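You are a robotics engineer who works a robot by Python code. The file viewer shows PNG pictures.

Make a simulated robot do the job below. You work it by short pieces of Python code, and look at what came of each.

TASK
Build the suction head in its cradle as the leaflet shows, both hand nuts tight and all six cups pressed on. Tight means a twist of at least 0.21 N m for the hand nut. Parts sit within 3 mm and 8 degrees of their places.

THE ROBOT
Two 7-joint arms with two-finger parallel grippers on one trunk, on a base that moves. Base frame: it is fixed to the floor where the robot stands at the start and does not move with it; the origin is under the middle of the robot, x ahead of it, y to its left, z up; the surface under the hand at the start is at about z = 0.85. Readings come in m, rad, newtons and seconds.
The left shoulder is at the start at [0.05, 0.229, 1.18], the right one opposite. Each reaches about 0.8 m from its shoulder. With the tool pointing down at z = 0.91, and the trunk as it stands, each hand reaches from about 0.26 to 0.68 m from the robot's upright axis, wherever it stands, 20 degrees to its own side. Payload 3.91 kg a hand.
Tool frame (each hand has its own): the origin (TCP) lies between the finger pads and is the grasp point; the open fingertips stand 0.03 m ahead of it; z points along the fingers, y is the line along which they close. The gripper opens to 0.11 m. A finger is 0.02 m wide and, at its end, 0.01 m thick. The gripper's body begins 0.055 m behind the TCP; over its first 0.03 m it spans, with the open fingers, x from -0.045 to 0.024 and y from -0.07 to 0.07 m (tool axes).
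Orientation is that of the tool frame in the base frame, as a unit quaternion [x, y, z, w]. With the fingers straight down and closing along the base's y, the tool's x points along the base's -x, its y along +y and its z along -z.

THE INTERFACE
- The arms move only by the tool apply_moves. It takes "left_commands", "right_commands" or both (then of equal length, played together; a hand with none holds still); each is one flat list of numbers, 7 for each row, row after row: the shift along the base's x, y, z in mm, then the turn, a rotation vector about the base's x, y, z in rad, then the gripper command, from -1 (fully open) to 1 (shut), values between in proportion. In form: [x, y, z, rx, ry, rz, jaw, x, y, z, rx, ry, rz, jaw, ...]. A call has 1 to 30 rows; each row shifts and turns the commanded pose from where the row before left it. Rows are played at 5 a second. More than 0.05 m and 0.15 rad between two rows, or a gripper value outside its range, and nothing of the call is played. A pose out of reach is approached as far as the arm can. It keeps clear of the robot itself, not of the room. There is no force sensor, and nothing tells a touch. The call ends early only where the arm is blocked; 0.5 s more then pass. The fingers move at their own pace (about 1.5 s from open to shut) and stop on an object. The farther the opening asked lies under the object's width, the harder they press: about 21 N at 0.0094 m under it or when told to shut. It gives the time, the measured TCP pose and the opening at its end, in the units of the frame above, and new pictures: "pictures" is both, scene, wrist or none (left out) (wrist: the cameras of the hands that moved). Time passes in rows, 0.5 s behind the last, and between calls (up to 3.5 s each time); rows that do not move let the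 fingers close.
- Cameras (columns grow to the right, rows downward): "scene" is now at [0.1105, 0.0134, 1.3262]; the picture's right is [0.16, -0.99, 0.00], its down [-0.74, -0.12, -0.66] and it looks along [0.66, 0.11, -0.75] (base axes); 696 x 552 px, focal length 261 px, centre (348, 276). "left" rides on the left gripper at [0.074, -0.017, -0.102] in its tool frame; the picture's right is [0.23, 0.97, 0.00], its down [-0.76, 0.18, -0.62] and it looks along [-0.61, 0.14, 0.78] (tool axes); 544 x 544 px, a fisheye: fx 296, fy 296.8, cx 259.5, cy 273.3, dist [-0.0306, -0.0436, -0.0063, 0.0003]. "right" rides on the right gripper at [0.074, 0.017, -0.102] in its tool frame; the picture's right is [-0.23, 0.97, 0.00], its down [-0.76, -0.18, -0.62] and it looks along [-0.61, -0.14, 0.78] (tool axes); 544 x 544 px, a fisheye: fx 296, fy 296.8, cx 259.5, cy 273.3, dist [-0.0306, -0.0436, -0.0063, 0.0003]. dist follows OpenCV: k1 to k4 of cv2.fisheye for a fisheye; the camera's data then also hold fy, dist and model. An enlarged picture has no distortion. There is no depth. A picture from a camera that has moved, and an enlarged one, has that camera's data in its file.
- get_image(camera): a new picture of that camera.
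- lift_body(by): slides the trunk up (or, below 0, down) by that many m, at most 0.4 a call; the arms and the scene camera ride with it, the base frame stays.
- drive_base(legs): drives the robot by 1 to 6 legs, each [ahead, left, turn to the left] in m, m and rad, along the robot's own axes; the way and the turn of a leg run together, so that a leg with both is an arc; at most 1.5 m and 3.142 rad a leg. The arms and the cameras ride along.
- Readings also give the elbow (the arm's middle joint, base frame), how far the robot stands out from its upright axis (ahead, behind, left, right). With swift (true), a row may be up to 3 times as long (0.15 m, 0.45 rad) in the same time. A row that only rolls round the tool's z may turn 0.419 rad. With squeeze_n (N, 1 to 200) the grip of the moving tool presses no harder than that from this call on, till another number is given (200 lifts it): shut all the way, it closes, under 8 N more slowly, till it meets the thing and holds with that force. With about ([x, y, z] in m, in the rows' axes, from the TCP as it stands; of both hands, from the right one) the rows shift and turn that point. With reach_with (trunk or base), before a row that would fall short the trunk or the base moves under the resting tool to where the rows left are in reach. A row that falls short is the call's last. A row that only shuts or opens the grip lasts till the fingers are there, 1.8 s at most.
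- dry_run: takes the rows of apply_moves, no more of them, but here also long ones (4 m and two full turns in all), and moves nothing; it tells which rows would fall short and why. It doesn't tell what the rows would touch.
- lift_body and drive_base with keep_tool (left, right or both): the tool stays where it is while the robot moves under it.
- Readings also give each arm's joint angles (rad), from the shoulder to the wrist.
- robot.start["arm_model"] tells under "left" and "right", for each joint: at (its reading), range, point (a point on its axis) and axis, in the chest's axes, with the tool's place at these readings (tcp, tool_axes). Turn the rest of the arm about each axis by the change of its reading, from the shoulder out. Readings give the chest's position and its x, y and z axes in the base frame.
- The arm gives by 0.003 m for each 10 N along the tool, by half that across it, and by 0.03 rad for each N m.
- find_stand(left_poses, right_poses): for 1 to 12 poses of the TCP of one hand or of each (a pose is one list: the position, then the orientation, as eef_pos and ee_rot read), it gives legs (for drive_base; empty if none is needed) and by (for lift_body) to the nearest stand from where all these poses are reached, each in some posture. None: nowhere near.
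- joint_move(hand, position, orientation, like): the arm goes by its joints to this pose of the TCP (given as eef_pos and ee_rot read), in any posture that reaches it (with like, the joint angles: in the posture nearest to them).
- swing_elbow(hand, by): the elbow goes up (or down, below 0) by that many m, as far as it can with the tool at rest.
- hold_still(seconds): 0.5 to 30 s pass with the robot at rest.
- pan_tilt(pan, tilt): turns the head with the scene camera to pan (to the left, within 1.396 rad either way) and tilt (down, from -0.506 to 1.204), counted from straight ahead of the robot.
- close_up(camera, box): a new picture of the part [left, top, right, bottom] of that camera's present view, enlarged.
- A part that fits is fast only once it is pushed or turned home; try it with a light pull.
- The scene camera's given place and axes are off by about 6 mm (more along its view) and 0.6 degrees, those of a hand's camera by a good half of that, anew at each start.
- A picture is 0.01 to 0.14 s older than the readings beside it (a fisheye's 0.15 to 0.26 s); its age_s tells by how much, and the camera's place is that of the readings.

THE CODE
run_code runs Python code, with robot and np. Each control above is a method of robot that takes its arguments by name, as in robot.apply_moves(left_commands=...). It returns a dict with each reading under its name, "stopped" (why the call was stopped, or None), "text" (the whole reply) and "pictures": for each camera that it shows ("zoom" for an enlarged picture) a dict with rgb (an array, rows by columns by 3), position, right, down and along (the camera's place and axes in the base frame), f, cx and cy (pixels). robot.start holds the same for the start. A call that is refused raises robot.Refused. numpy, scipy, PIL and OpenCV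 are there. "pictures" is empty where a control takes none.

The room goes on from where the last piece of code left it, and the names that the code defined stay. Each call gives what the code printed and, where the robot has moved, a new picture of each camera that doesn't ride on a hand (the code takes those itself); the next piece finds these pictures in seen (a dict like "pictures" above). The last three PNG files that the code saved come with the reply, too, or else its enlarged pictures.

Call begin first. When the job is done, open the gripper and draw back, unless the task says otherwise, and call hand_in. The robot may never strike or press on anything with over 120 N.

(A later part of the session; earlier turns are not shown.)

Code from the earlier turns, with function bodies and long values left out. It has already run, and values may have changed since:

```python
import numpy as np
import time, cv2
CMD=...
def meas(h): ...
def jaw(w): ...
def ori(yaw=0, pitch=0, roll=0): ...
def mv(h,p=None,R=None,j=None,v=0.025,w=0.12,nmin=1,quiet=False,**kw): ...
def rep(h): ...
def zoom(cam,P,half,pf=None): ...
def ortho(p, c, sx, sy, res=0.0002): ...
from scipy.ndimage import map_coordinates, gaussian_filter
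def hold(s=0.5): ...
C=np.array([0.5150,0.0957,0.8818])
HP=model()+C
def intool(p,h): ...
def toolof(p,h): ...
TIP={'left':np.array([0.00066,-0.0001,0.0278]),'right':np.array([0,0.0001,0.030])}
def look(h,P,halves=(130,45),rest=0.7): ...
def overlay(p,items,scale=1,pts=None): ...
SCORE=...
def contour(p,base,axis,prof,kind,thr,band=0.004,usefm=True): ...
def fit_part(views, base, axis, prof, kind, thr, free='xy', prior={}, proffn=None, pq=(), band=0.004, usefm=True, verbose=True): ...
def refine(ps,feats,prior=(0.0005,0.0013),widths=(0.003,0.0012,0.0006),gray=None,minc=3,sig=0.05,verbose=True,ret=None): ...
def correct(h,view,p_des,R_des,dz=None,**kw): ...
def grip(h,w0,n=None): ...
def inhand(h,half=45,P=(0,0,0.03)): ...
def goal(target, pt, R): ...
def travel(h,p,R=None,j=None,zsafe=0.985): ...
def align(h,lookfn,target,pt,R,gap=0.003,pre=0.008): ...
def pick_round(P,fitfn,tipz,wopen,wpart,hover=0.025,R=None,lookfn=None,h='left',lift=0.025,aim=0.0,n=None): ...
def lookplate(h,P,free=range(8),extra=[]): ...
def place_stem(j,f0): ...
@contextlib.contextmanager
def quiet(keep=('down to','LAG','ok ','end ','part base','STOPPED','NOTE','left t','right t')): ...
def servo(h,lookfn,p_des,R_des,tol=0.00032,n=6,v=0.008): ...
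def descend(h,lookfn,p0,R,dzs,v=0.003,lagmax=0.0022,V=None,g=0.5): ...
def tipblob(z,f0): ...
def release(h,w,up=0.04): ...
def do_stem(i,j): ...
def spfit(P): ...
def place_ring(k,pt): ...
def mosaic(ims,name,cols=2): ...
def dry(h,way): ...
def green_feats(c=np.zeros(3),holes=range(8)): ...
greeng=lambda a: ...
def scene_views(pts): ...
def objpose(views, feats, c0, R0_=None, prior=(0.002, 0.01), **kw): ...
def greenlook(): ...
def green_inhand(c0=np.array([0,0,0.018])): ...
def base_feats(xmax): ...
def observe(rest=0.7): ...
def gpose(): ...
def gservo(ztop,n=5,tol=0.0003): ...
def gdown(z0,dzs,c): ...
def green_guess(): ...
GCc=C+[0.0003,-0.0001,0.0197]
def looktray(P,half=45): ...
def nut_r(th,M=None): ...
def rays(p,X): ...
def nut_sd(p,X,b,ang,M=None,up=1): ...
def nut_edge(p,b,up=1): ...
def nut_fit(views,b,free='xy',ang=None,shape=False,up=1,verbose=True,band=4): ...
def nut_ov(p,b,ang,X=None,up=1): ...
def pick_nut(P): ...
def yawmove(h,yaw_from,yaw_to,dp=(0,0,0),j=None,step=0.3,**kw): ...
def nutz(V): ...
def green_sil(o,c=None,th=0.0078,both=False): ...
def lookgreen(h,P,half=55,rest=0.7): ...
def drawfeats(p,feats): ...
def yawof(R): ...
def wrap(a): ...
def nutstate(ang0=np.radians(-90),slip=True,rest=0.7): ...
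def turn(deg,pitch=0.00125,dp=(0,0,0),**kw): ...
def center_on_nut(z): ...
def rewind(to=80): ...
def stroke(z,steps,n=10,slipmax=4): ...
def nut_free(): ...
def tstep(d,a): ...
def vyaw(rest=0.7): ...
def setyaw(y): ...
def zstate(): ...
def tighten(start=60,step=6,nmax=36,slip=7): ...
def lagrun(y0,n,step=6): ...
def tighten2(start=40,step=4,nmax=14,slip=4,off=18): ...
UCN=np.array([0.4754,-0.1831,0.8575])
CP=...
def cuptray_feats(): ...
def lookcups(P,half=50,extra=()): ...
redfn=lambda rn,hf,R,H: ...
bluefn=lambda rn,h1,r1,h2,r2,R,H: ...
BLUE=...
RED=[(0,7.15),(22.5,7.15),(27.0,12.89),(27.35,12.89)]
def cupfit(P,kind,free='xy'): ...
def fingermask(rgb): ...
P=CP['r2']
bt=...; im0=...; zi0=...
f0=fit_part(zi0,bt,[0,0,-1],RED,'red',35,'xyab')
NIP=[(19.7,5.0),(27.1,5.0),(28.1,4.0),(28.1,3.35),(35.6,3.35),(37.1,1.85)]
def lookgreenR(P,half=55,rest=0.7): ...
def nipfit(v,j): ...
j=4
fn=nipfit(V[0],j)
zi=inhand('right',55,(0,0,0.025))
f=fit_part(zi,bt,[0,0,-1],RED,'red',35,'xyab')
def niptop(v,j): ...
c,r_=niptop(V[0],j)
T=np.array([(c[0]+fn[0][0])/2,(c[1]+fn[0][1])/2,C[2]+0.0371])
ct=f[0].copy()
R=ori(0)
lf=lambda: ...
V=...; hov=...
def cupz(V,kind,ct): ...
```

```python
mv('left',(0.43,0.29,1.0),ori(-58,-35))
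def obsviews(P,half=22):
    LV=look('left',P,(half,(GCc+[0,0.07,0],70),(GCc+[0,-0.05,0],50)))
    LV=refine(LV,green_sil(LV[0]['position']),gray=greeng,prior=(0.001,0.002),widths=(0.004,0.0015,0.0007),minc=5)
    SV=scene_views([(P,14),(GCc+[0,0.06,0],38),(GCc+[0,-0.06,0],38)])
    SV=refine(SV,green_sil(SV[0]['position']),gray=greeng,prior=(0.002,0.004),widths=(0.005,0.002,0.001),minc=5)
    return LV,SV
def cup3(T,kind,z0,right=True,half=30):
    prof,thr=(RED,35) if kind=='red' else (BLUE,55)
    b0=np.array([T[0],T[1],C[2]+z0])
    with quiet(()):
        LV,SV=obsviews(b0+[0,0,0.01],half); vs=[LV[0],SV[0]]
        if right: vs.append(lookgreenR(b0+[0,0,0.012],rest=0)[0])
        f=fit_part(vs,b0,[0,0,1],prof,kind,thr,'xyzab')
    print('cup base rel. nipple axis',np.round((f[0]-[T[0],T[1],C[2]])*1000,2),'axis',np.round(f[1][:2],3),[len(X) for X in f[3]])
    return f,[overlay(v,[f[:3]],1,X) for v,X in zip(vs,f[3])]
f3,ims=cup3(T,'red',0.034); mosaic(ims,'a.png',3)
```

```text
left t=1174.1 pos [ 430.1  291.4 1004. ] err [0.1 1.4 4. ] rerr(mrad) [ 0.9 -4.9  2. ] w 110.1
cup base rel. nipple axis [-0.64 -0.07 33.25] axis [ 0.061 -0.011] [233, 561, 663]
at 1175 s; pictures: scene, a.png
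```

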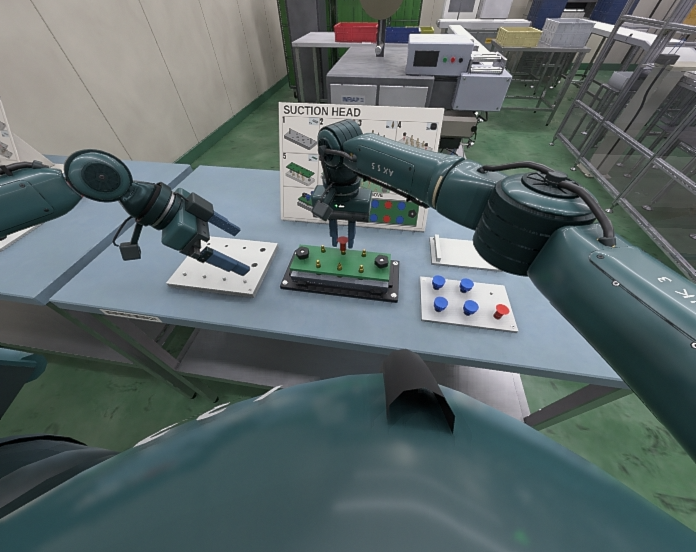

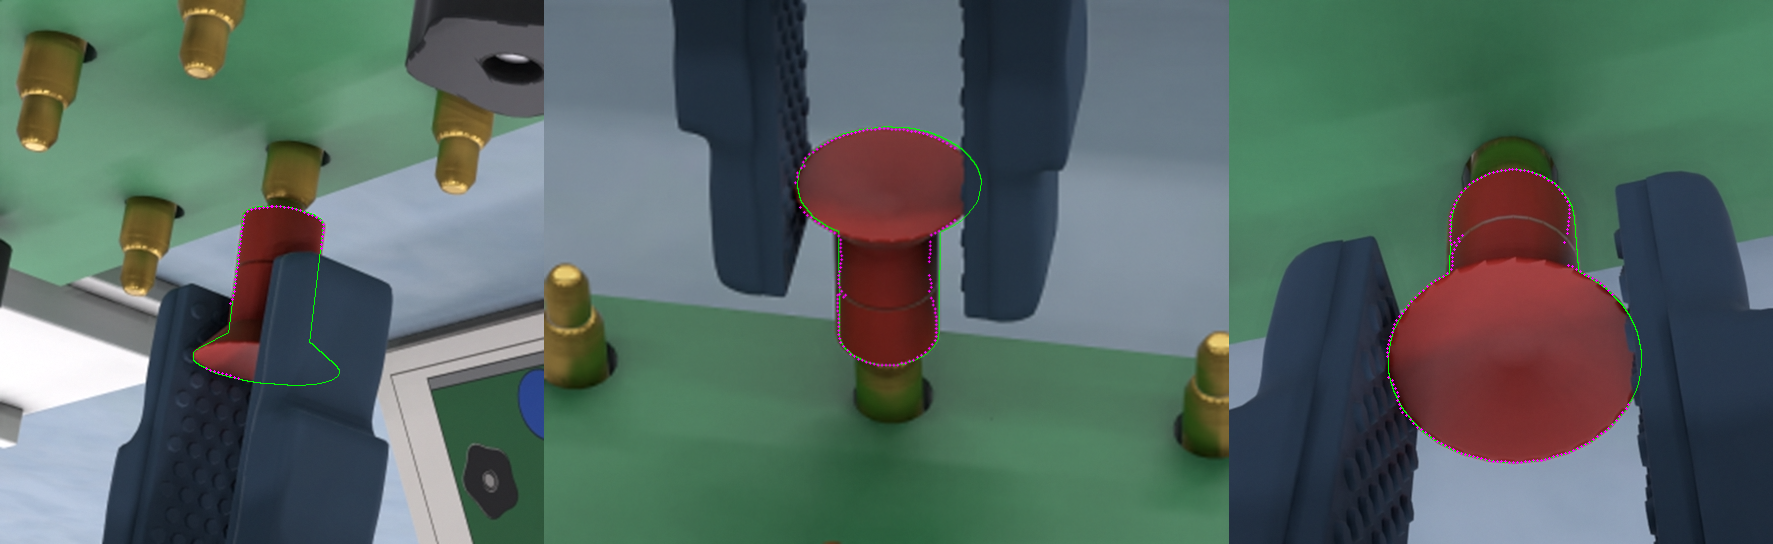

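```python
mv('right',CMD['right']['p']+[-0.0014,0.0002,0],v=0.002); f3,ims=cup3(T,'red',0.033)
for i in range(4):
    mv('right',CMD['right']['p']-[0,0,0.0018],v=0.002,tol=0.015); f3,ims=cup3(T,'red',f3[0][2]-C[2])
    if np.linalg.norm(f3[1][:2])>0.09 or f3[0][2]-C[2]<0.0285: break
mosaic(ims,'a.png',3)
```

```text
right t=1175.4 pos [540.7  96.  957.1] err [ 3.5 -1.9  3.2] rerr(mrad) [ 3.5 -2.1  6.8] w 24.5
cup base rel. nipple axis [-0.73  0.01 32.9 ] axis [ 0.031 -0.009] [235, 561, 649]
right t=1176.5 pos [540.2  96.  956.7] err [ 3.  -1.9  4.6] rerr(mrad) [ 3.5 -2.1  6.8] w 24.5
cup base rel. nipple axis [-0.75  0.06 32.47] axis [ 0.012 -0.01 ] [240, 529, 647]
right t=1178.0 pos [539.   95.2 955.5] err [ 1.8 -2.7  5.2] rerr(mrad) [ 3.5 -0.1  6.8] w 24.5
cup base rel. nipple axis [-0.86  0.25 30.17] axis [-0.008 -0.003] [247, 515, 642]
right t=1179.1 pos [539.2  96.2 954.7] err [ 2.  -1.7  6.2] rerr(mrad) [-2.5 -2.   6.8] w 24.5
cup base rel. nipple axis [-0.62  0.29 29.34] axis [-0.009  0.001] [245, 513, 631]
right t=1180.2 pos [539.1  96.3 954.5] err [ 1.9 -1.6  7.8] rerr(mrad) [ 1.5 -2.1  8.8] w 24.5
cup base rel. nipple axis [-0.59  0.25 29.  ] axis [-0.01   0.001] [252, 511, 630]
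at 1181 s; pictures: scene, a.png
```

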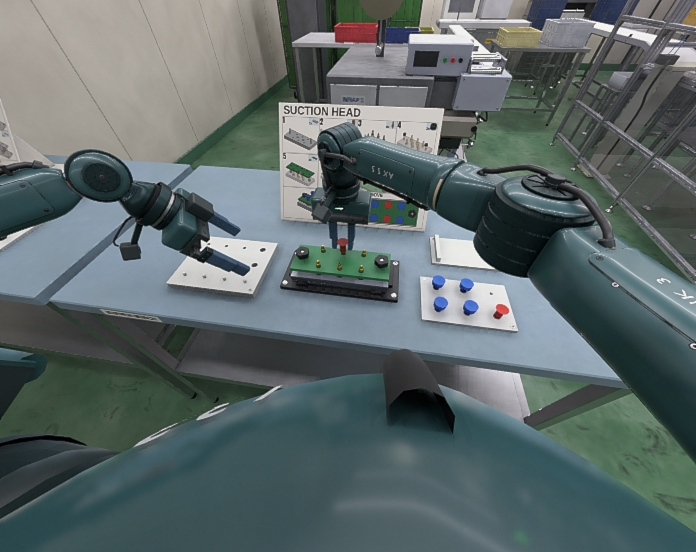

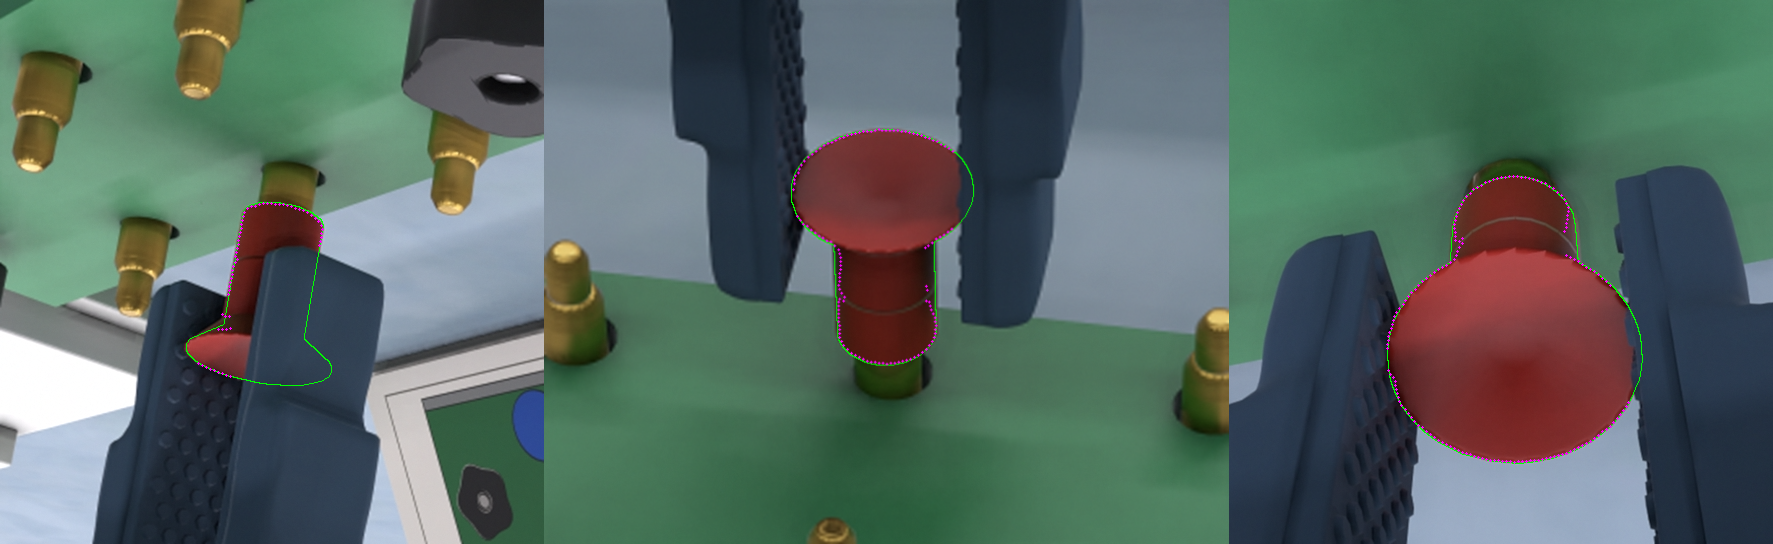

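```python
for i in range(2):
    mv('right',CMD['right']['p']-[0,0,0.0018],v=0.002,tol=0.02); f3,ims=cup3(T,'red',f3[0][2]-C[2])
mosaic(ims,'a.png',3)
```

```text
right t=1181.3 pos [538.8  96.3 954.3] err [ 1.6 -1.6  9.4] rerr(mrad) [-0.5 -6.   6.8] w 24.5
cup base rel. nipple axis [-0.99  0.34 29.04] axis [-0.019 -0.004] [255, 520, 630]
right t=1182.4 pos [538.8  96.3 954.2] err [ 1.6 -1.6 11.1] rerr(mrad) [ 1.5 -6.1  6.8] w 24.5
cup base rel. nipple axis [-1.    0.33 28.96] axis [-0.02  -0.005] [244, 511, 630]
at 1183 s; pictures: scene, a.png
```

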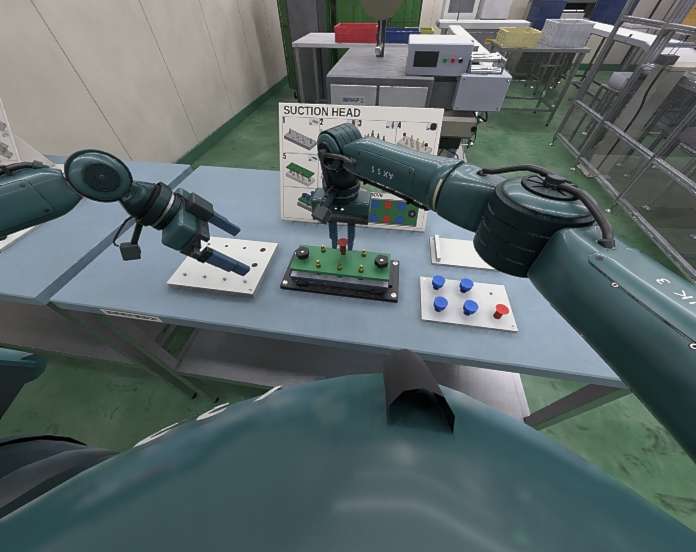

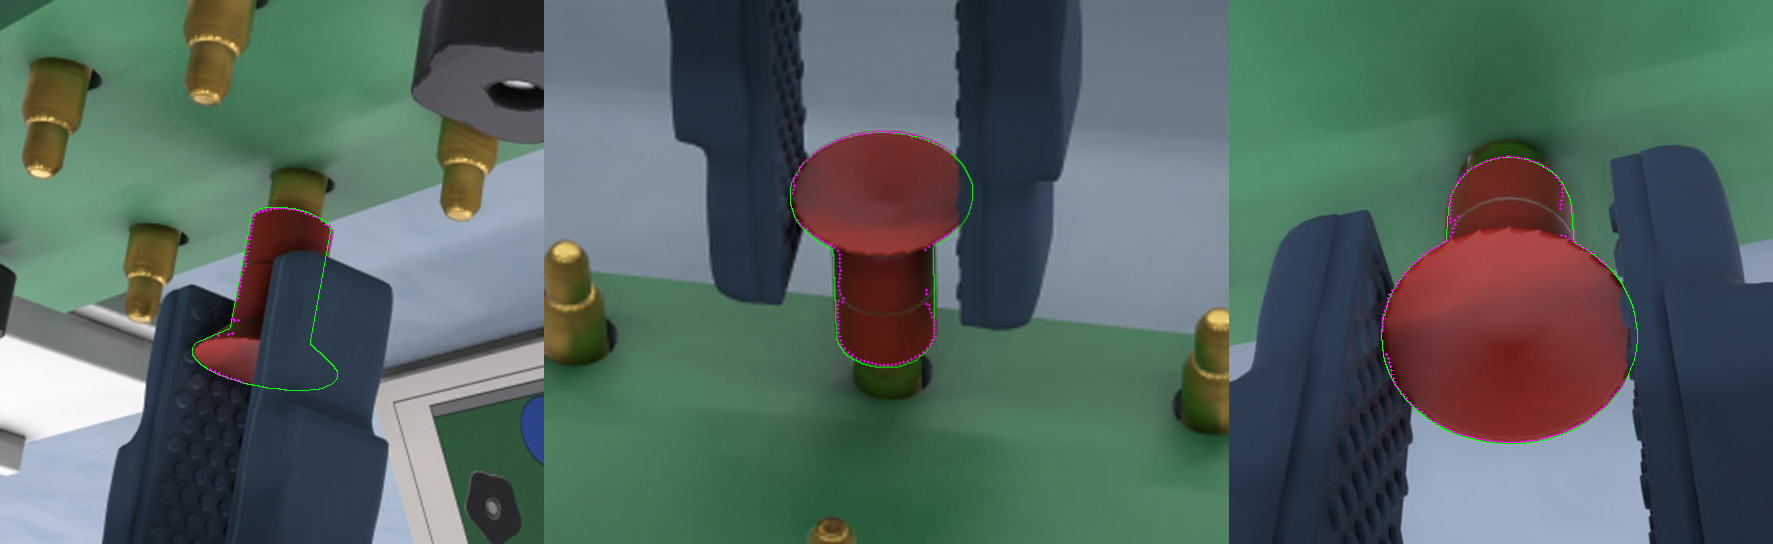

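```python
mv('right',CMD['right']['p']+[0.0008,0,0.0103],v=0.003,tol=0.02)
mv('right',CMD['right']['p']+[0,0,0.0016],v=0.003); f3,ims=cup3(T,'red',0.029)
mv('right',CMD['right']['p']-[0,0,0.0016],v=0.003)
mv('right',j=jaw(0.036)); hold(0.5); rep('right')
mv('right',CMD['right']['p']+[0,0,0.04],v=0.008)
f3,ims=cup3(T,'red',0.029)
with quiet(()): LV,SV=obsviews(HP[5]+[0,0,0.03],20)
fs_=fit_part([LV[0],SV[0]],HP[5],[0,0,1],None,'notgreen',-25,'xy',proffn=lambda hs,hn:[(19.7,5.0),(hs-1,5.0),(hs,4.0),(hs,3.35),(hn-1.5,3.35),(hn,1.85)],pq=(28.1,37.1),band=0.0015)
mosaic(ims+[overlay(v,[fs_[:3]],1,X) for v,X in zip((LV[0],SV[0]),fs_[3])],'a.png',3)
```

```text
right t=1184.1 pos [537.5  97.1 953.6] err [-0.5 -0.8  0.2] rerr(mrad) [-2.5  6.   8.8] w 24.5
right t=1184.7 pos [539.4  95.6 955.7] err [ 1.4 -2.3  0.7] rerr(mrad) [-2.5  8.   6.8] w 24.5
cup base rel. nipple axis [-0.63  0.28 30.15] axis [ 0.004 -0.001] [241, 528, 639]
right t=1185.8 pos [539.4  95.3 956.1] err [ 1.4 -2.6  2.7] rerr(mrad) [3.5 1.9 8.8] w 24.5
right t=1186.4 pos [541.6  94.7 955.9] err [ 3.6 -3.2  2.5] rerr(mrad) [ 3.5 -0.  -1.2] w 36.4
right t=1186.9 pos [541.4  94.7 955.8] err [ 3.4 -3.2  2.4] rerr(mrad) [ 3.5 -0.  -1.2] w 36.4
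right t=1188.3 pos [540.1  95.5 993.9] err [ 2.1 -2.4  0.5] rerr(mrad) [ 3.5 -0.  -1.2] w 36.4
cup base rel. nipple axis [-0.27 -0.03 30.15] axis [-0.003 -0.016] [543, 645, 585]
fit n [58, 198] med 1.12 px base [539.67 143.87 881.8 ] axis [0. 0. 1.] [29.01 38.75]
at 1190 s; pictures: scene, a.png
```

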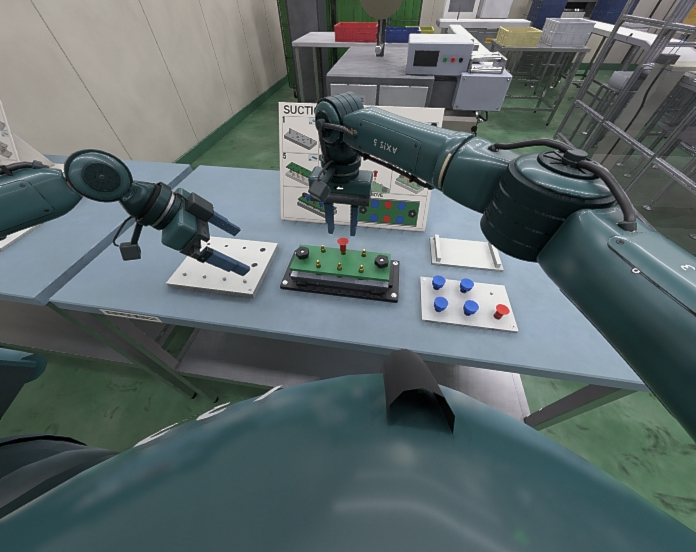

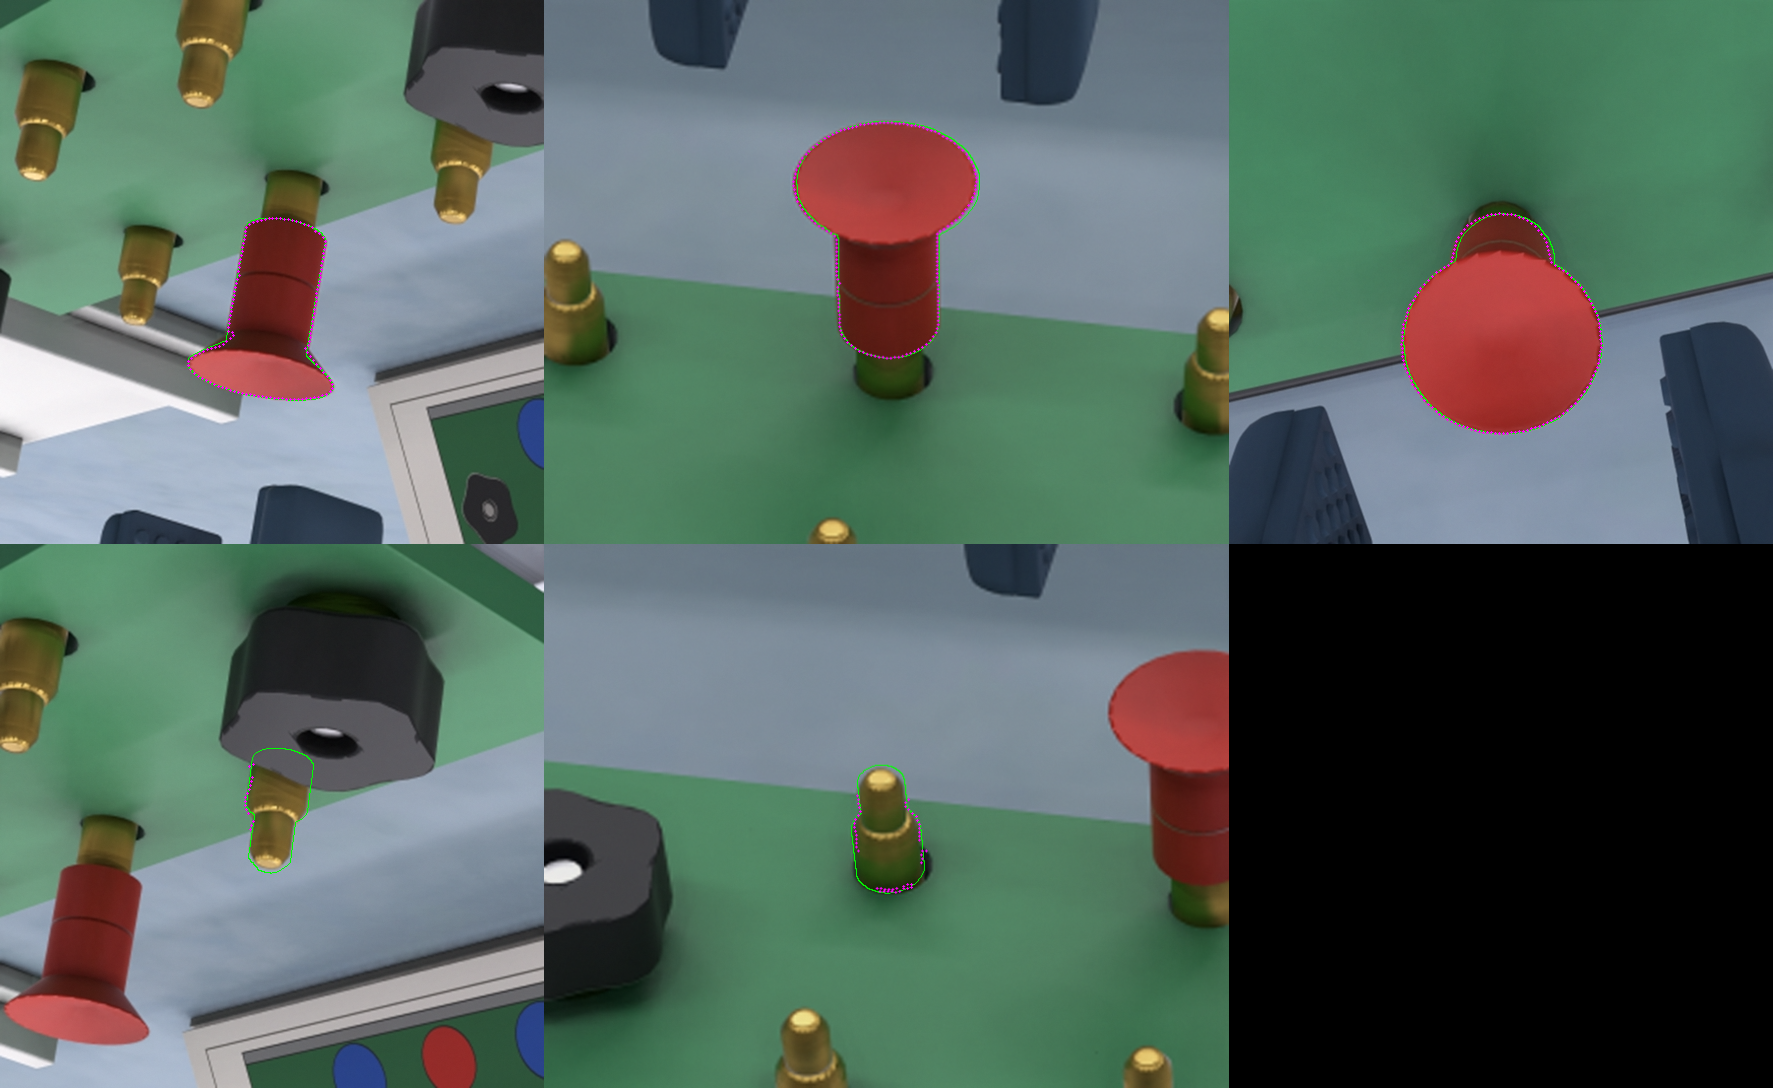

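```python
def zread(h='right'): return meas(h)[0][2]
def presstop(T,kind,ztop,depths=(0.003,0.003,0.003,0.003),show=True):
    mv('right',j=1,quiet=True); hold(1.2)
    lf=lambda:lookgreenR(T); R=ori(0)
    p0=goal([T[0],T[1],ztop+0.003],TIP['right'],R)
    with quiet(('STOP','NOTE')): V=servo('right',lf,p0,R,tol=0.0008)
    e=p0-toolof(V[0],'right')[0]; zc=CMD['right']['p'][2]+e[2]; err0=zread()-CMD['right']['p'][2]
    mv('right',CMD['right']['p']+[0,0,e[2]-0.003],v=0.002,quiet=True); ims=None; zb=ztop-C[2]-0.0274
    for d in depths:
        mv('right',CMD['right']['p']-[0,0,d],v=0.002,quiet=True,tol=0.025); hold(0.5)
        print('push %.1f mm:'%((zread()-CMD['right']['p'][2]-err0)*1000),end=' '); f3,ims=cup3(T,kind,zb,right=False); zb=f3[0][2]-C[2]
    mv('right',[*CMD['right']['p'][:2],zc+0.012],v=0.003,quiet=True,tol=0.025)
    print('free:',end=' '); f3,ims2=cup3(T,kind,zb,right=False)
    return f3,ims+ims2
T4=T.copy(); T4[:2]=f3[0][:2]
f3,ims=presstop(T4,'red',f3[0][2]+0.0274)
mosaic(ims,'a.png',2)
```

```text
push 4.0 mm: cup base rel. nipple axis [-0.13  0.07 29.53] axis [0.005 0.006] [386, 413]
push 6.7 mm: cup base rel. nipple axis [-0.06  0.04 29.16] axis [0.004 0.006] [383, 414]
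push 9.5 mm: cup base rel. nipple axis [-0.09  0.   29.05] axis [0.003 0.002] [387, 414]
push 12.2 mm: cup base rel. nipple axis [-0.1  -0.03 28.81] axis [0.    0.002] [386, 411]
free: cup base rel. nipple axis [-0.07 -0.08 28.99] axis [0.005 0.002] [542, 518]
at 1205 s; pictures: scene, a.png
```

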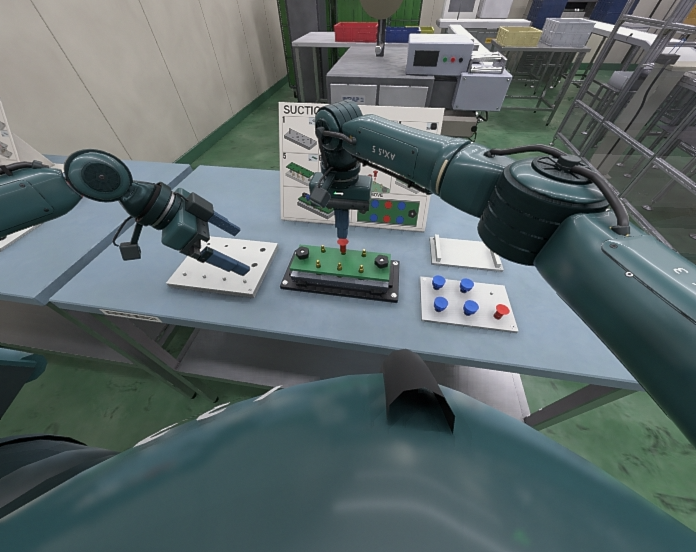

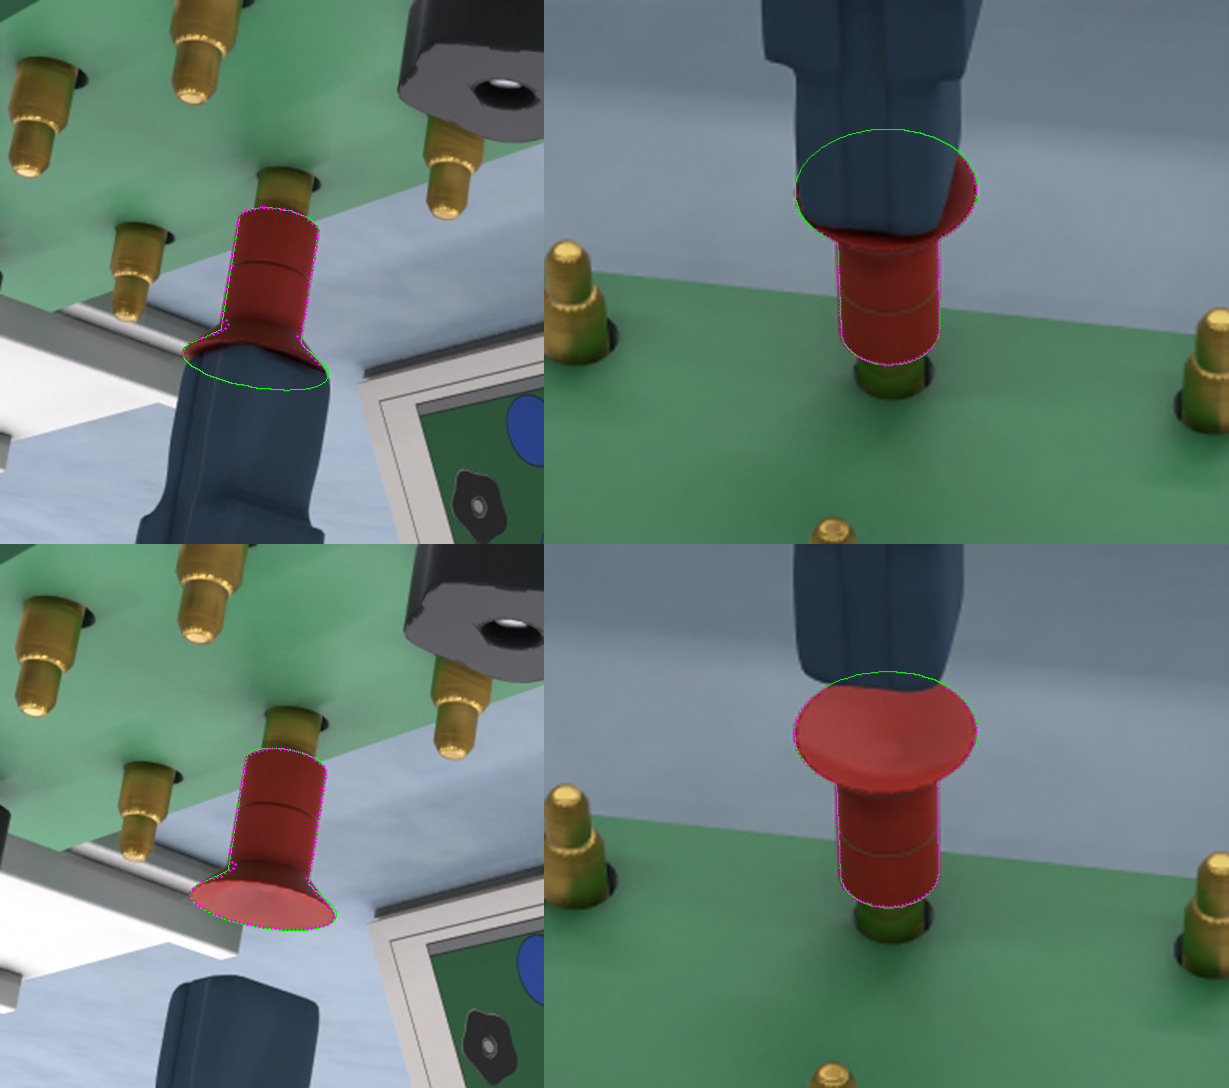

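```python
def pulltest(T,kind,steps=(0.0008,0.0008,0.0008)):
    mv('right',j=jaw(0.04),quiet=True); hold(1.0); R=ori(0); lf=lambda:lookgreenR(T)
    with quiet(('STOP','NOTE')): V=servo('right',lf,goal([T[0],T[1],C[2]+0.029+0.014],TIP['right'],R),R,tol=0.0005,v=0.005)
    grip('right',0.027); err0=zread()-CMD['right']['p'][2]; tot=0
    print('gripped:',end=' '); f3,ims=cup3(T,kind,0.029,right=False); z0=f3[0][2]
    for d in steps:
        mv('right',CMD['right']['p']+[0,0,d],v=0.001,quiet=True); tot+=d
        print('raised %.1f, lag %.1f:'%(tot*1000,(zread()-CMD['right']['p'][2]-err0)*1000),end=' '); f3,ims=cup3(T,kind,0.029,right=False)
        if f3[0][2]-z0>0.0005: break
    mv('right',CMD['right']['p']-[0,0,tot],v=0.001,quiet=True)
    mv('right',j=jaw(0.036),quiet=True); hold(0.5); mv('right',CMD['right']['p']+[0,0,0.028],v=0.007,quiet=True)
    print('free:',end=' '); return cup3(T,kind,0.029,right=False)
f3,ims=pulltest(T4,'red'); mosaic(ims,'a.png',2)
```

```text
right t=1216.9 pos [540.4  96.3 955. ] err [ 1.2 -0.8  2.2] rerr(mrad) [-5.4  2.2 -1.1] w 24.4
gripped: cup base rel. nipple axis [-0.02 -0.16 29.  ] axis [-0.003 -0.019] [259, 541]
raised 0.8, lag -0.8: cup base rel. nipple axis [-0.03 -0.18 29.01] axis [-0.003 -0.018] [263, 551]
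raised 1.6, lag -1.6: cup base rel. nipple axis [ 0.03 -0.19 29.11] axis [-0.001 -0.015] [268, 554]
raised 2.4, lag -2.3: cup base rel. nipple axis [ 0.07 -0.14 29.32] axis [-0.003 -0.018] [268, 553]
free: cup base rel. nipple axis [-0.09 -0.15 29.35] axis [ 0.007 -0.007] [542, 660]
at 1225 s; pictures: scene, a.png
```

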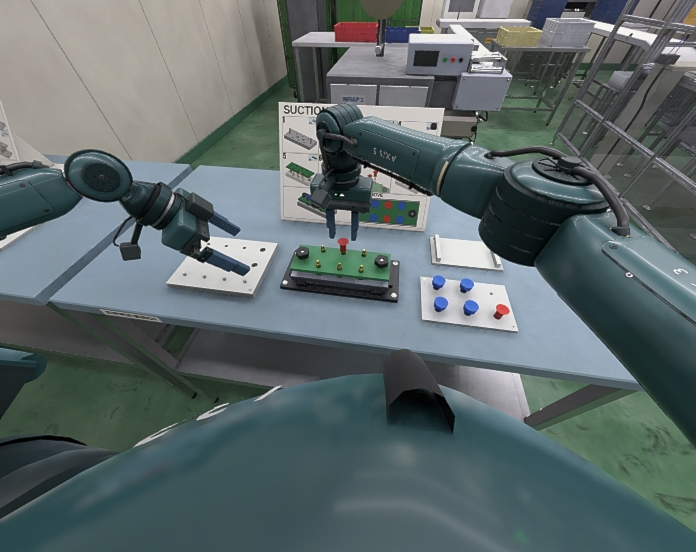

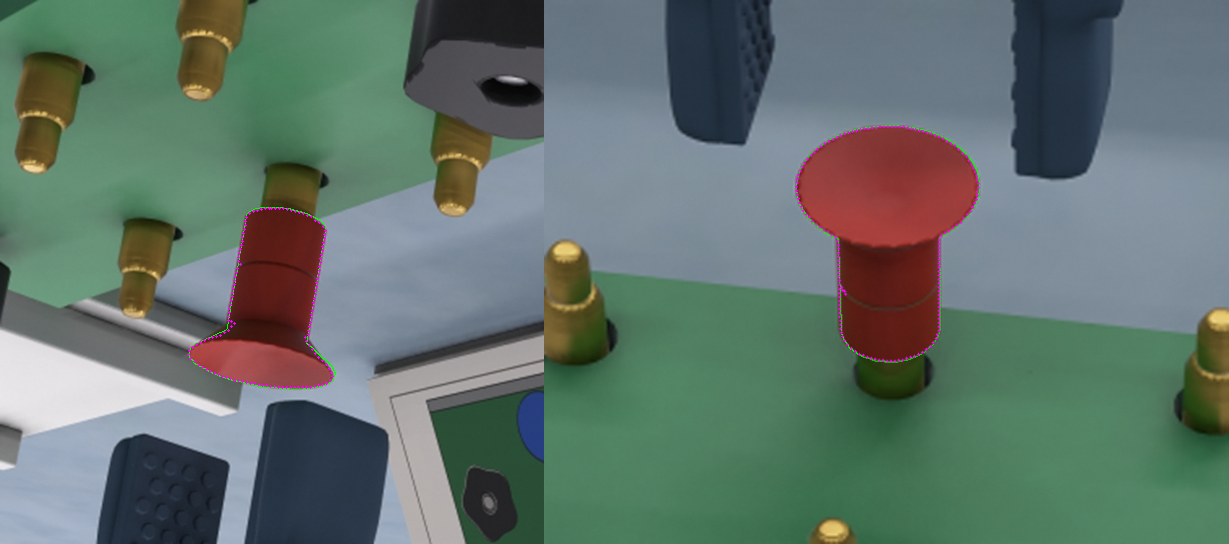

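```python
f3,ims=presstop(T4,'red',f3[0][2]+0.0274,depths=(0.006,0.005))
NT=0.038
def niptop(v,j):
    P=HP[j]+[0,0,NT]; im,G=ortho(v,P,0.008,0.008,0.00005); a=gaussian_filter(im.astype(float),(2,2,0)); s=a[...,0]
    m=(s>0.5*(s.max()+np.median(s))).astype(np.uint8); m=cv2.morphologyEx(m,cv2.MORPH_CLOSE,np.ones((25,25)))
    n,lab,st,cen=cv2.connectedComponentsWithStats(m); k=lab[80,80] or 1+np.argmax(st[1:,4])
    d=cv2.distanceTransform((lab==k).astype(np.uint8),cv2.DIST_L2,5); y,x=np.argwhere(d>0.9*d.max()).mean(0)
    return G[int(round(y)),int(round(x))],d.max()*0.05
def fetch_cup(name,j):
    kind='red' if name[0]=='r' else 'blue'; prof,thr=(RED,35) if kind=='red' else (BLUE,55); P=CP[name]; R=ori(0)
    if CMD['right']['p'][2]<1.0: mv('right',[*CMD['right']['p'][:2],1.005],v=0.012,quiet=True)
    with quiet(): bt,im0,zi0=pick_round(P,cupfit(P,kind),UCN[2]+0.013,0.040,0.027,hover=0.025,aim=0.015,lookfn=lambda A:lookcups(A,55),h='right',lift=0.02)
    travel('right',(HP[j][0],HP[j][1],1.005),R,zsafe=1.005)
    mv('right',(HP[j][0],HP[j][1],0.995),quiet=True)
    with quiet(()): V=lookgreenR(HP[j]+[0,0,0.03],40)
    c,r_=niptop(V[0],j); print('nipple',np.round((c-HP[j])*1000,2),round(float(r_),2)); T=c.copy()
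    assert np.linalg.norm((c-HP[j])[:2])<0.0015 and 1.5<r_<2.6
    zi=inhand('right',55,(0,0,0.025)); f=fit_part(zi,bt+[-0.0005,0,0.001],[0,0,-1],prof,kind,thr,'xyab'); ct=f[0].copy()
    assert np.linalg.norm(f[1][:2])<0.04
    lf=lambda:lookgreenR(T)
    with quiet(): correct('right',V[0],goal(T+[0,0,0.005],ct,R),R,v=0.008)
    f3,ims=cup3(T,kind,NT+0.005)
    with quiet(()): V=lookgreenR(T,rest=0)
    tp,tR=toolof(V[0],'right'); ct2=tR.inv().apply(f3[0]-tp); print('in hand: own camera',np.round(ct*1000,2),'three views',np.round(ct2*1000,2))
    return kind,T,ct,ct2,ims
kind,T,ct,ct2,ims=fetch_cup('r1',1); mosaic(ims,'a.png',3)
```

```text
push 7.5 mm: cup base rel. nipple axis [-0.09 -0.13 29.11] axis [ 0.004 -0.005] [386, 420]
push 12.6 mm: cup base rel. nipple axis [-0.05 -0.14 28.83] axis [ 0.002 -0.005] [387, 418]
free: cup base rel. nipple axis [-0.03 -0.16 28.99] axis [0.008 0.002] [541, 522]
part base in tool [-0.25 -0.43 43.44] tip z 870.95
part base in tool [ 0.69  0.33 42.68] tip z 870.18
right t=1249.1 pos [ 445.4 -243.6  899.9] err [ 0.5 -1.2  1.6] rerr(mrad) [-3.3  4.4  3.6] w 24.6
nipple [-0.43 -0.63 38.  ] 2.05
fit n [557] med 0.88 px base [ 0.49 -0.64 43.68] axis [-0.012  0.015 -1.   ] []
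cup base rel. nipple axis [ 0.27 -0.83 42.71] axis [0.011 0.02 ] [226, 542, 654]
in hand: own camera [ 0.49 -0.64 43.68] three views [ 1.11 -0.56 42.68]
at 1258 s; pictures: scene, a.png
```

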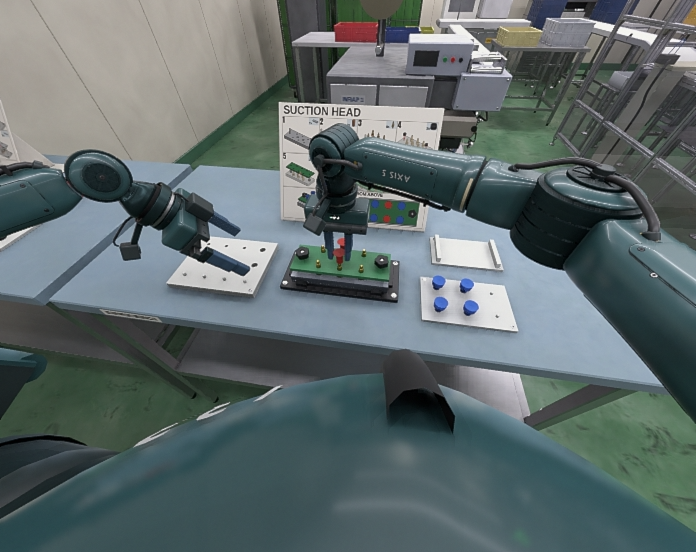

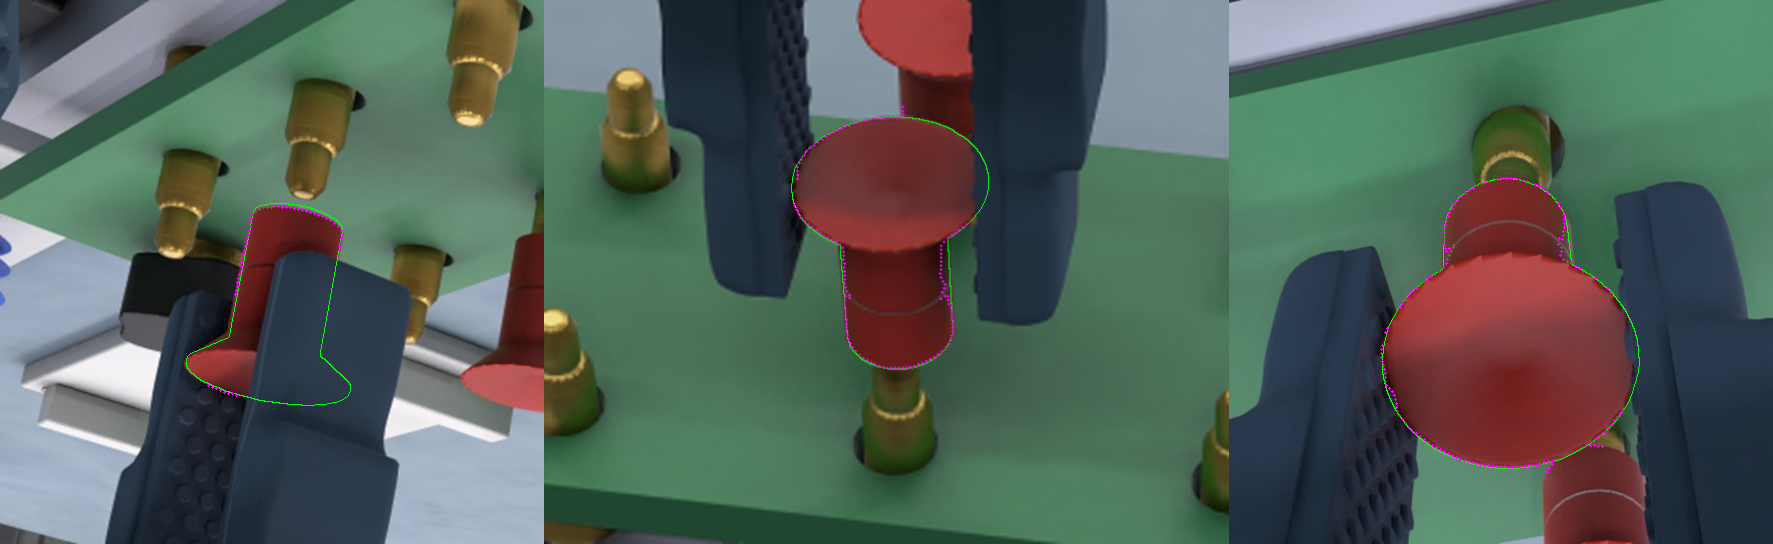

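```python
def put_cup(kind,T):
    zb=NT+0.005
    for i in range(5):
        f3,ims=cup3(T,kind,zb); e=T+[0,0,0.003]-f3[0]; zb=f3[0][2]-C[2]
        if np.linalg.norm(e[:2])<0.00045 and abs(e[2])<0.001 or i==4: break
        mv('right',CMD['right']['p']+e*[0.65,0.65,1],v=0.003,quiet=True); zb+=e[2]
    zstart=zb; pushed=0
    for d in (0.004,0.0025,0.0025,0.0025,0.0025,0.0025):
        top=f3[0]+f3[1]*0.0274; tgt=T if zb>NT-0.002 else f3[0]; e=(tgt-(f3[0] if zb>NT-0.002 else top))[:2]
        mv('right',CMD['right']['p']+np.r_[0.5*np.clip(e,-0.0015,0.0015),-d],v=0.002,quiet=True,tol=0.02); pushed+=d
        print('pushed %.1f'%(pushed*1000),end=' '); f3,ims=cup3(T,kind,zb-d*0.6); zb=f3[0][2]-C[2]
        if np.linalg.norm(f3[1][:2])>0.1: print('TILT'); return False,f3,ims
        if zb<0.0305: break
    if zb>0.0325: print('NOT ON'); return False,f3,ims
    lag=pushed-(zstart-zb)
    mv('right',CMD['right']['p']+[0,0,max(lag-0.0015,0)],v=0.001,quiet=True,tol=0.02)
    mv('right',j=jaw(0.035),quiet=True); hold(0.5); mv('right',CMD['right']['p']+[0,0,0.027],v=0.007,quiet=True)
    print('free:',end=' '); f3,ims=cup3(T,kind,zb,right=False)
    Tn=T.copy(); Tn[:2]=f3[0][:2]
    f3,ims=presstop(Tn,kind,f3[0][2]+0.0274,depths=(0.006,0.005))
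    return True,f3,ims
ok,f3,ims=put_cup(kind,T); mosaic(ims[-2:] if ok else ims,'a.png',3)
```

```text
cup base rel. nipple axis [ 0.36 -0.89 42.72] axis [0.01 0.02] [229, 540, 650]
cup base rel. nipple axis [-0.59 -0.59 41.24] axis [0.012 0.021] [226, 576, 691]
cup base rel. nipple axis [-0.57 -0.57 41.29] axis [0.011 0.021] [226, 571, 689]
cup base rel. nipple axis [ 0.22  0.58 41.32] axis [0.012 0.021] [227, 579, 679]
cup base rel. nipple axis [ 0.29  0.53 41.26] axis [0.012 0.021] [226, 582, 677]
pushed 4.0 cup base rel. nipple axis [ 0.15  0.52 37.51] axis [0.015 0.027] [225, 554, 666]
pushed 6.5 cup base rel. nipple axis [-0.25 -0.15 35.5 ] axis [0.032 0.026] [226, 544, 668]
pushed 9.0 cup base rel. nipple axis [-0.36 -0.17 34.43] axis [0.026 0.024] [223, 545, 666]
pushed 11.5 cup base rel. nipple axis [-0.44 -0.24 33.06] axis [0.022 0.023] [226, 560, 665]
pushed 14.0 cup base rel. nipple axis [-0.33 -0.31 30.22] axis [0.012 0.023] [225, 614, 657]
free: cup base rel. nipple axis [-0.35 -0.42 30.22] axis [-0.     0.021] [511, 702]
push 5.6 mm: cup base rel. nipple axis [ 0.04  0.42 29.11] axis [0.004 0.011] [428, 435]
push 9.8 mm: cup base rel. nipple axis [ 0.13  0.62 28.56] axis [-0.001  0.004] [426, 432]
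free: cup base rel. nipple axis [ 0.11  0.44 28.89] axis [0.003 0.004] [588, 522]
at 1286 s; pictures: scene, a.png
```

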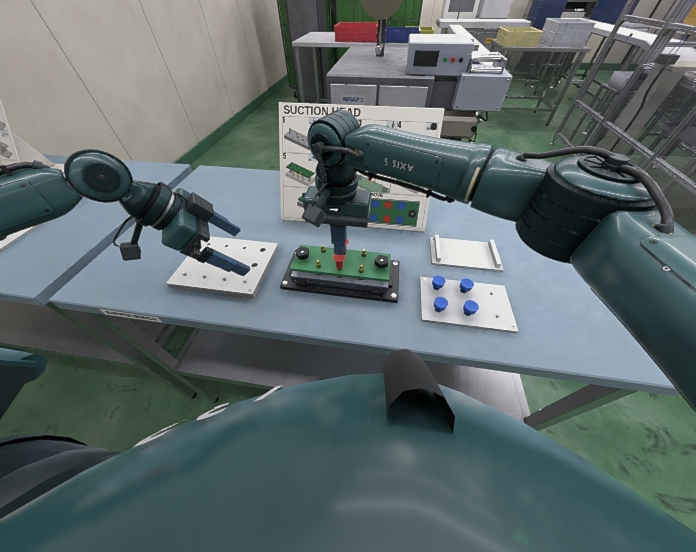

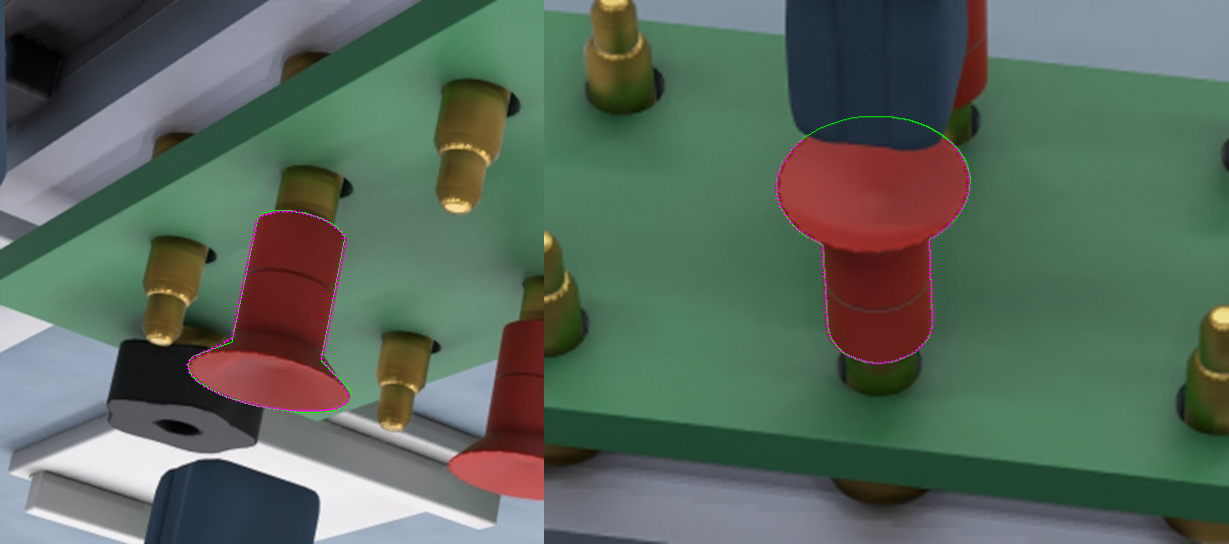

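```python
SCORE['blue']=lambda a:(a[...,2]-a[...,1])/(a.mean(2)+30)*100*1.15
BLUE=bluefn(7.05,13.46,12.3,19.49,13.35,13.88,27.4)
_contour=contour
def contour(p,base,axis,prof,kind,thr,band=0.004,usefm=True):
    X=_contour(p,base,axis,prof,kind,thr,band,usefm)
    if kind=='blue' and len(X):
        m=cv2.dilate((SCORE['red'](p['rgb'].astype(np.float32))>30).astype(np.uint8),np.ones((11,11)))>0
        X=X[~m[X[:,1].astype(int),X[:,0].astype(int)]]
    return X
kind,T,ct,ct2,ims=fetch_cup('b2',3); mosaic(ims,'a.png',3)
```

```text
part base in tool [ 0.05 -0.63 43.53] tip z 871.03
part base in tool [-0.45  0.84 42.14] tip z 869.64
part base in tool [ 0.46 -0.3  43.2 ] tip z 870.7
right t=1299.3 pos [ 505.7 -182.7  900.1] err [1.1 0.3 1.8] rerr(mrad) [-4.2  3.9  3.8] w 25.3
nipple [-0.52 -0.18 38.  ] 2.05
fit n [571] med 0.55 px base [-0.02  0.23 44.2 ] axis [-0.011 -0.014 -1.   ] []
cup base rel. nipple axis [ 0.43 -0.14 44.06] axis [ 0.002 -0.02 ] [238, 322, 508]
in hand: own camera [-0.02  0.23 44.2 ] three views [ 0.19  0.35 43.6 ]
at 1308 s; pictures: scene, a.png
```

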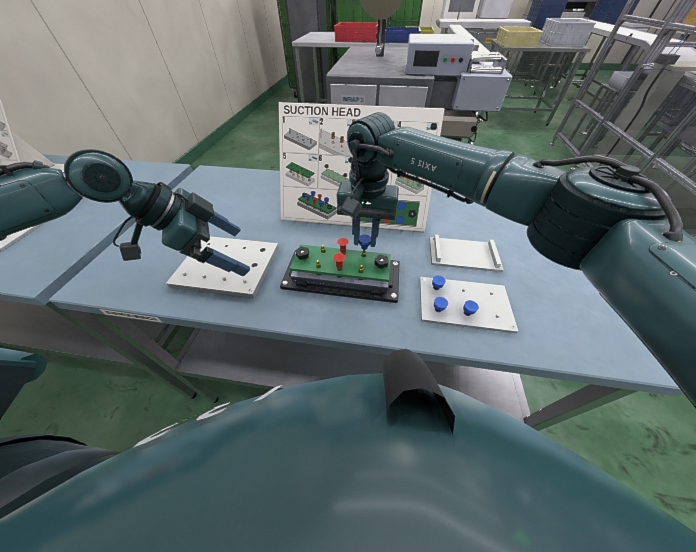

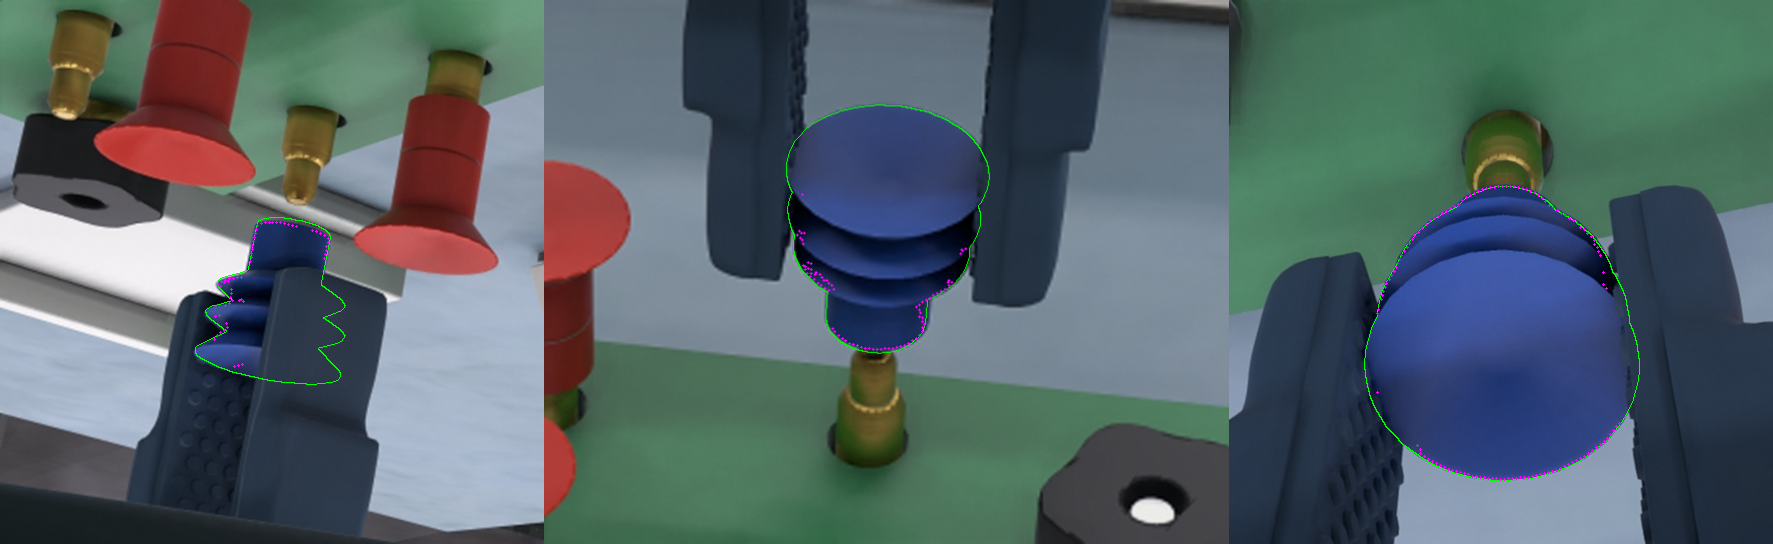

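```python
SCORE['blue']=lambda a:(a[...,2]-a[...,1])/(a.mean(2)+30)*100*1.42
ok,f3,ims=put_cup(kind,T); mosaic(ims[-2:] if ok else ims,'a.png',3)
```

```text
cup base rel. nipple axis [ 0.21 -0.19 44.19] axis [ 0.008 -0.01 ] [204, 391, 500]
cup base rel. nipple axis [ 0.08  0.04 40.81] axis [ 0.009 -0.012] [196, 372, 488]
pushed 4.0 cup base rel. nipple axis [-0.16 -0.06 36.83] axis [ 0.009 -0.015] [191, 365, 471]
pushed 6.5 cup base rel. nipple axis [-0.12 -0.   34.68] axis [ 0.008 -0.016] [199, 365, 468]
pushed 9.0 cup base rel. nipple axis [-0.11  0.23 33.87] axis [ 0.008 -0.015] [196, 324, 474]
pushed 11.5 cup base rel. nipple axis [-0.11  0.3  32.73] axis [ 0.009 -0.017] [196, 329, 479]
pushed 14.0 cup base rel. nipple axis [-0.08  0.45 29.71] axis [ 0.01  -0.019] [173, 328, 473]
free: cup base rel. nipple axis [ 0.17  0.03 29.32] axis [ 0.014 -0.015] [419, 620]
push 7.1 mm: cup base rel. nipple axis [ 0.    0.01 29.21] axis [-0.016 -0.005] [320, 385]
push 11.7 mm: cup base rel. nipple axis [ 0.02  0.14 28.83] axis [-0.017 -0.005] [320, 388]
free: cup base rel. nipple axis [ 0.01  0.19 28.78] axis [ 0.006 -0.005] [454, 454]
at 1333 s; pictures: scene, a.png
```

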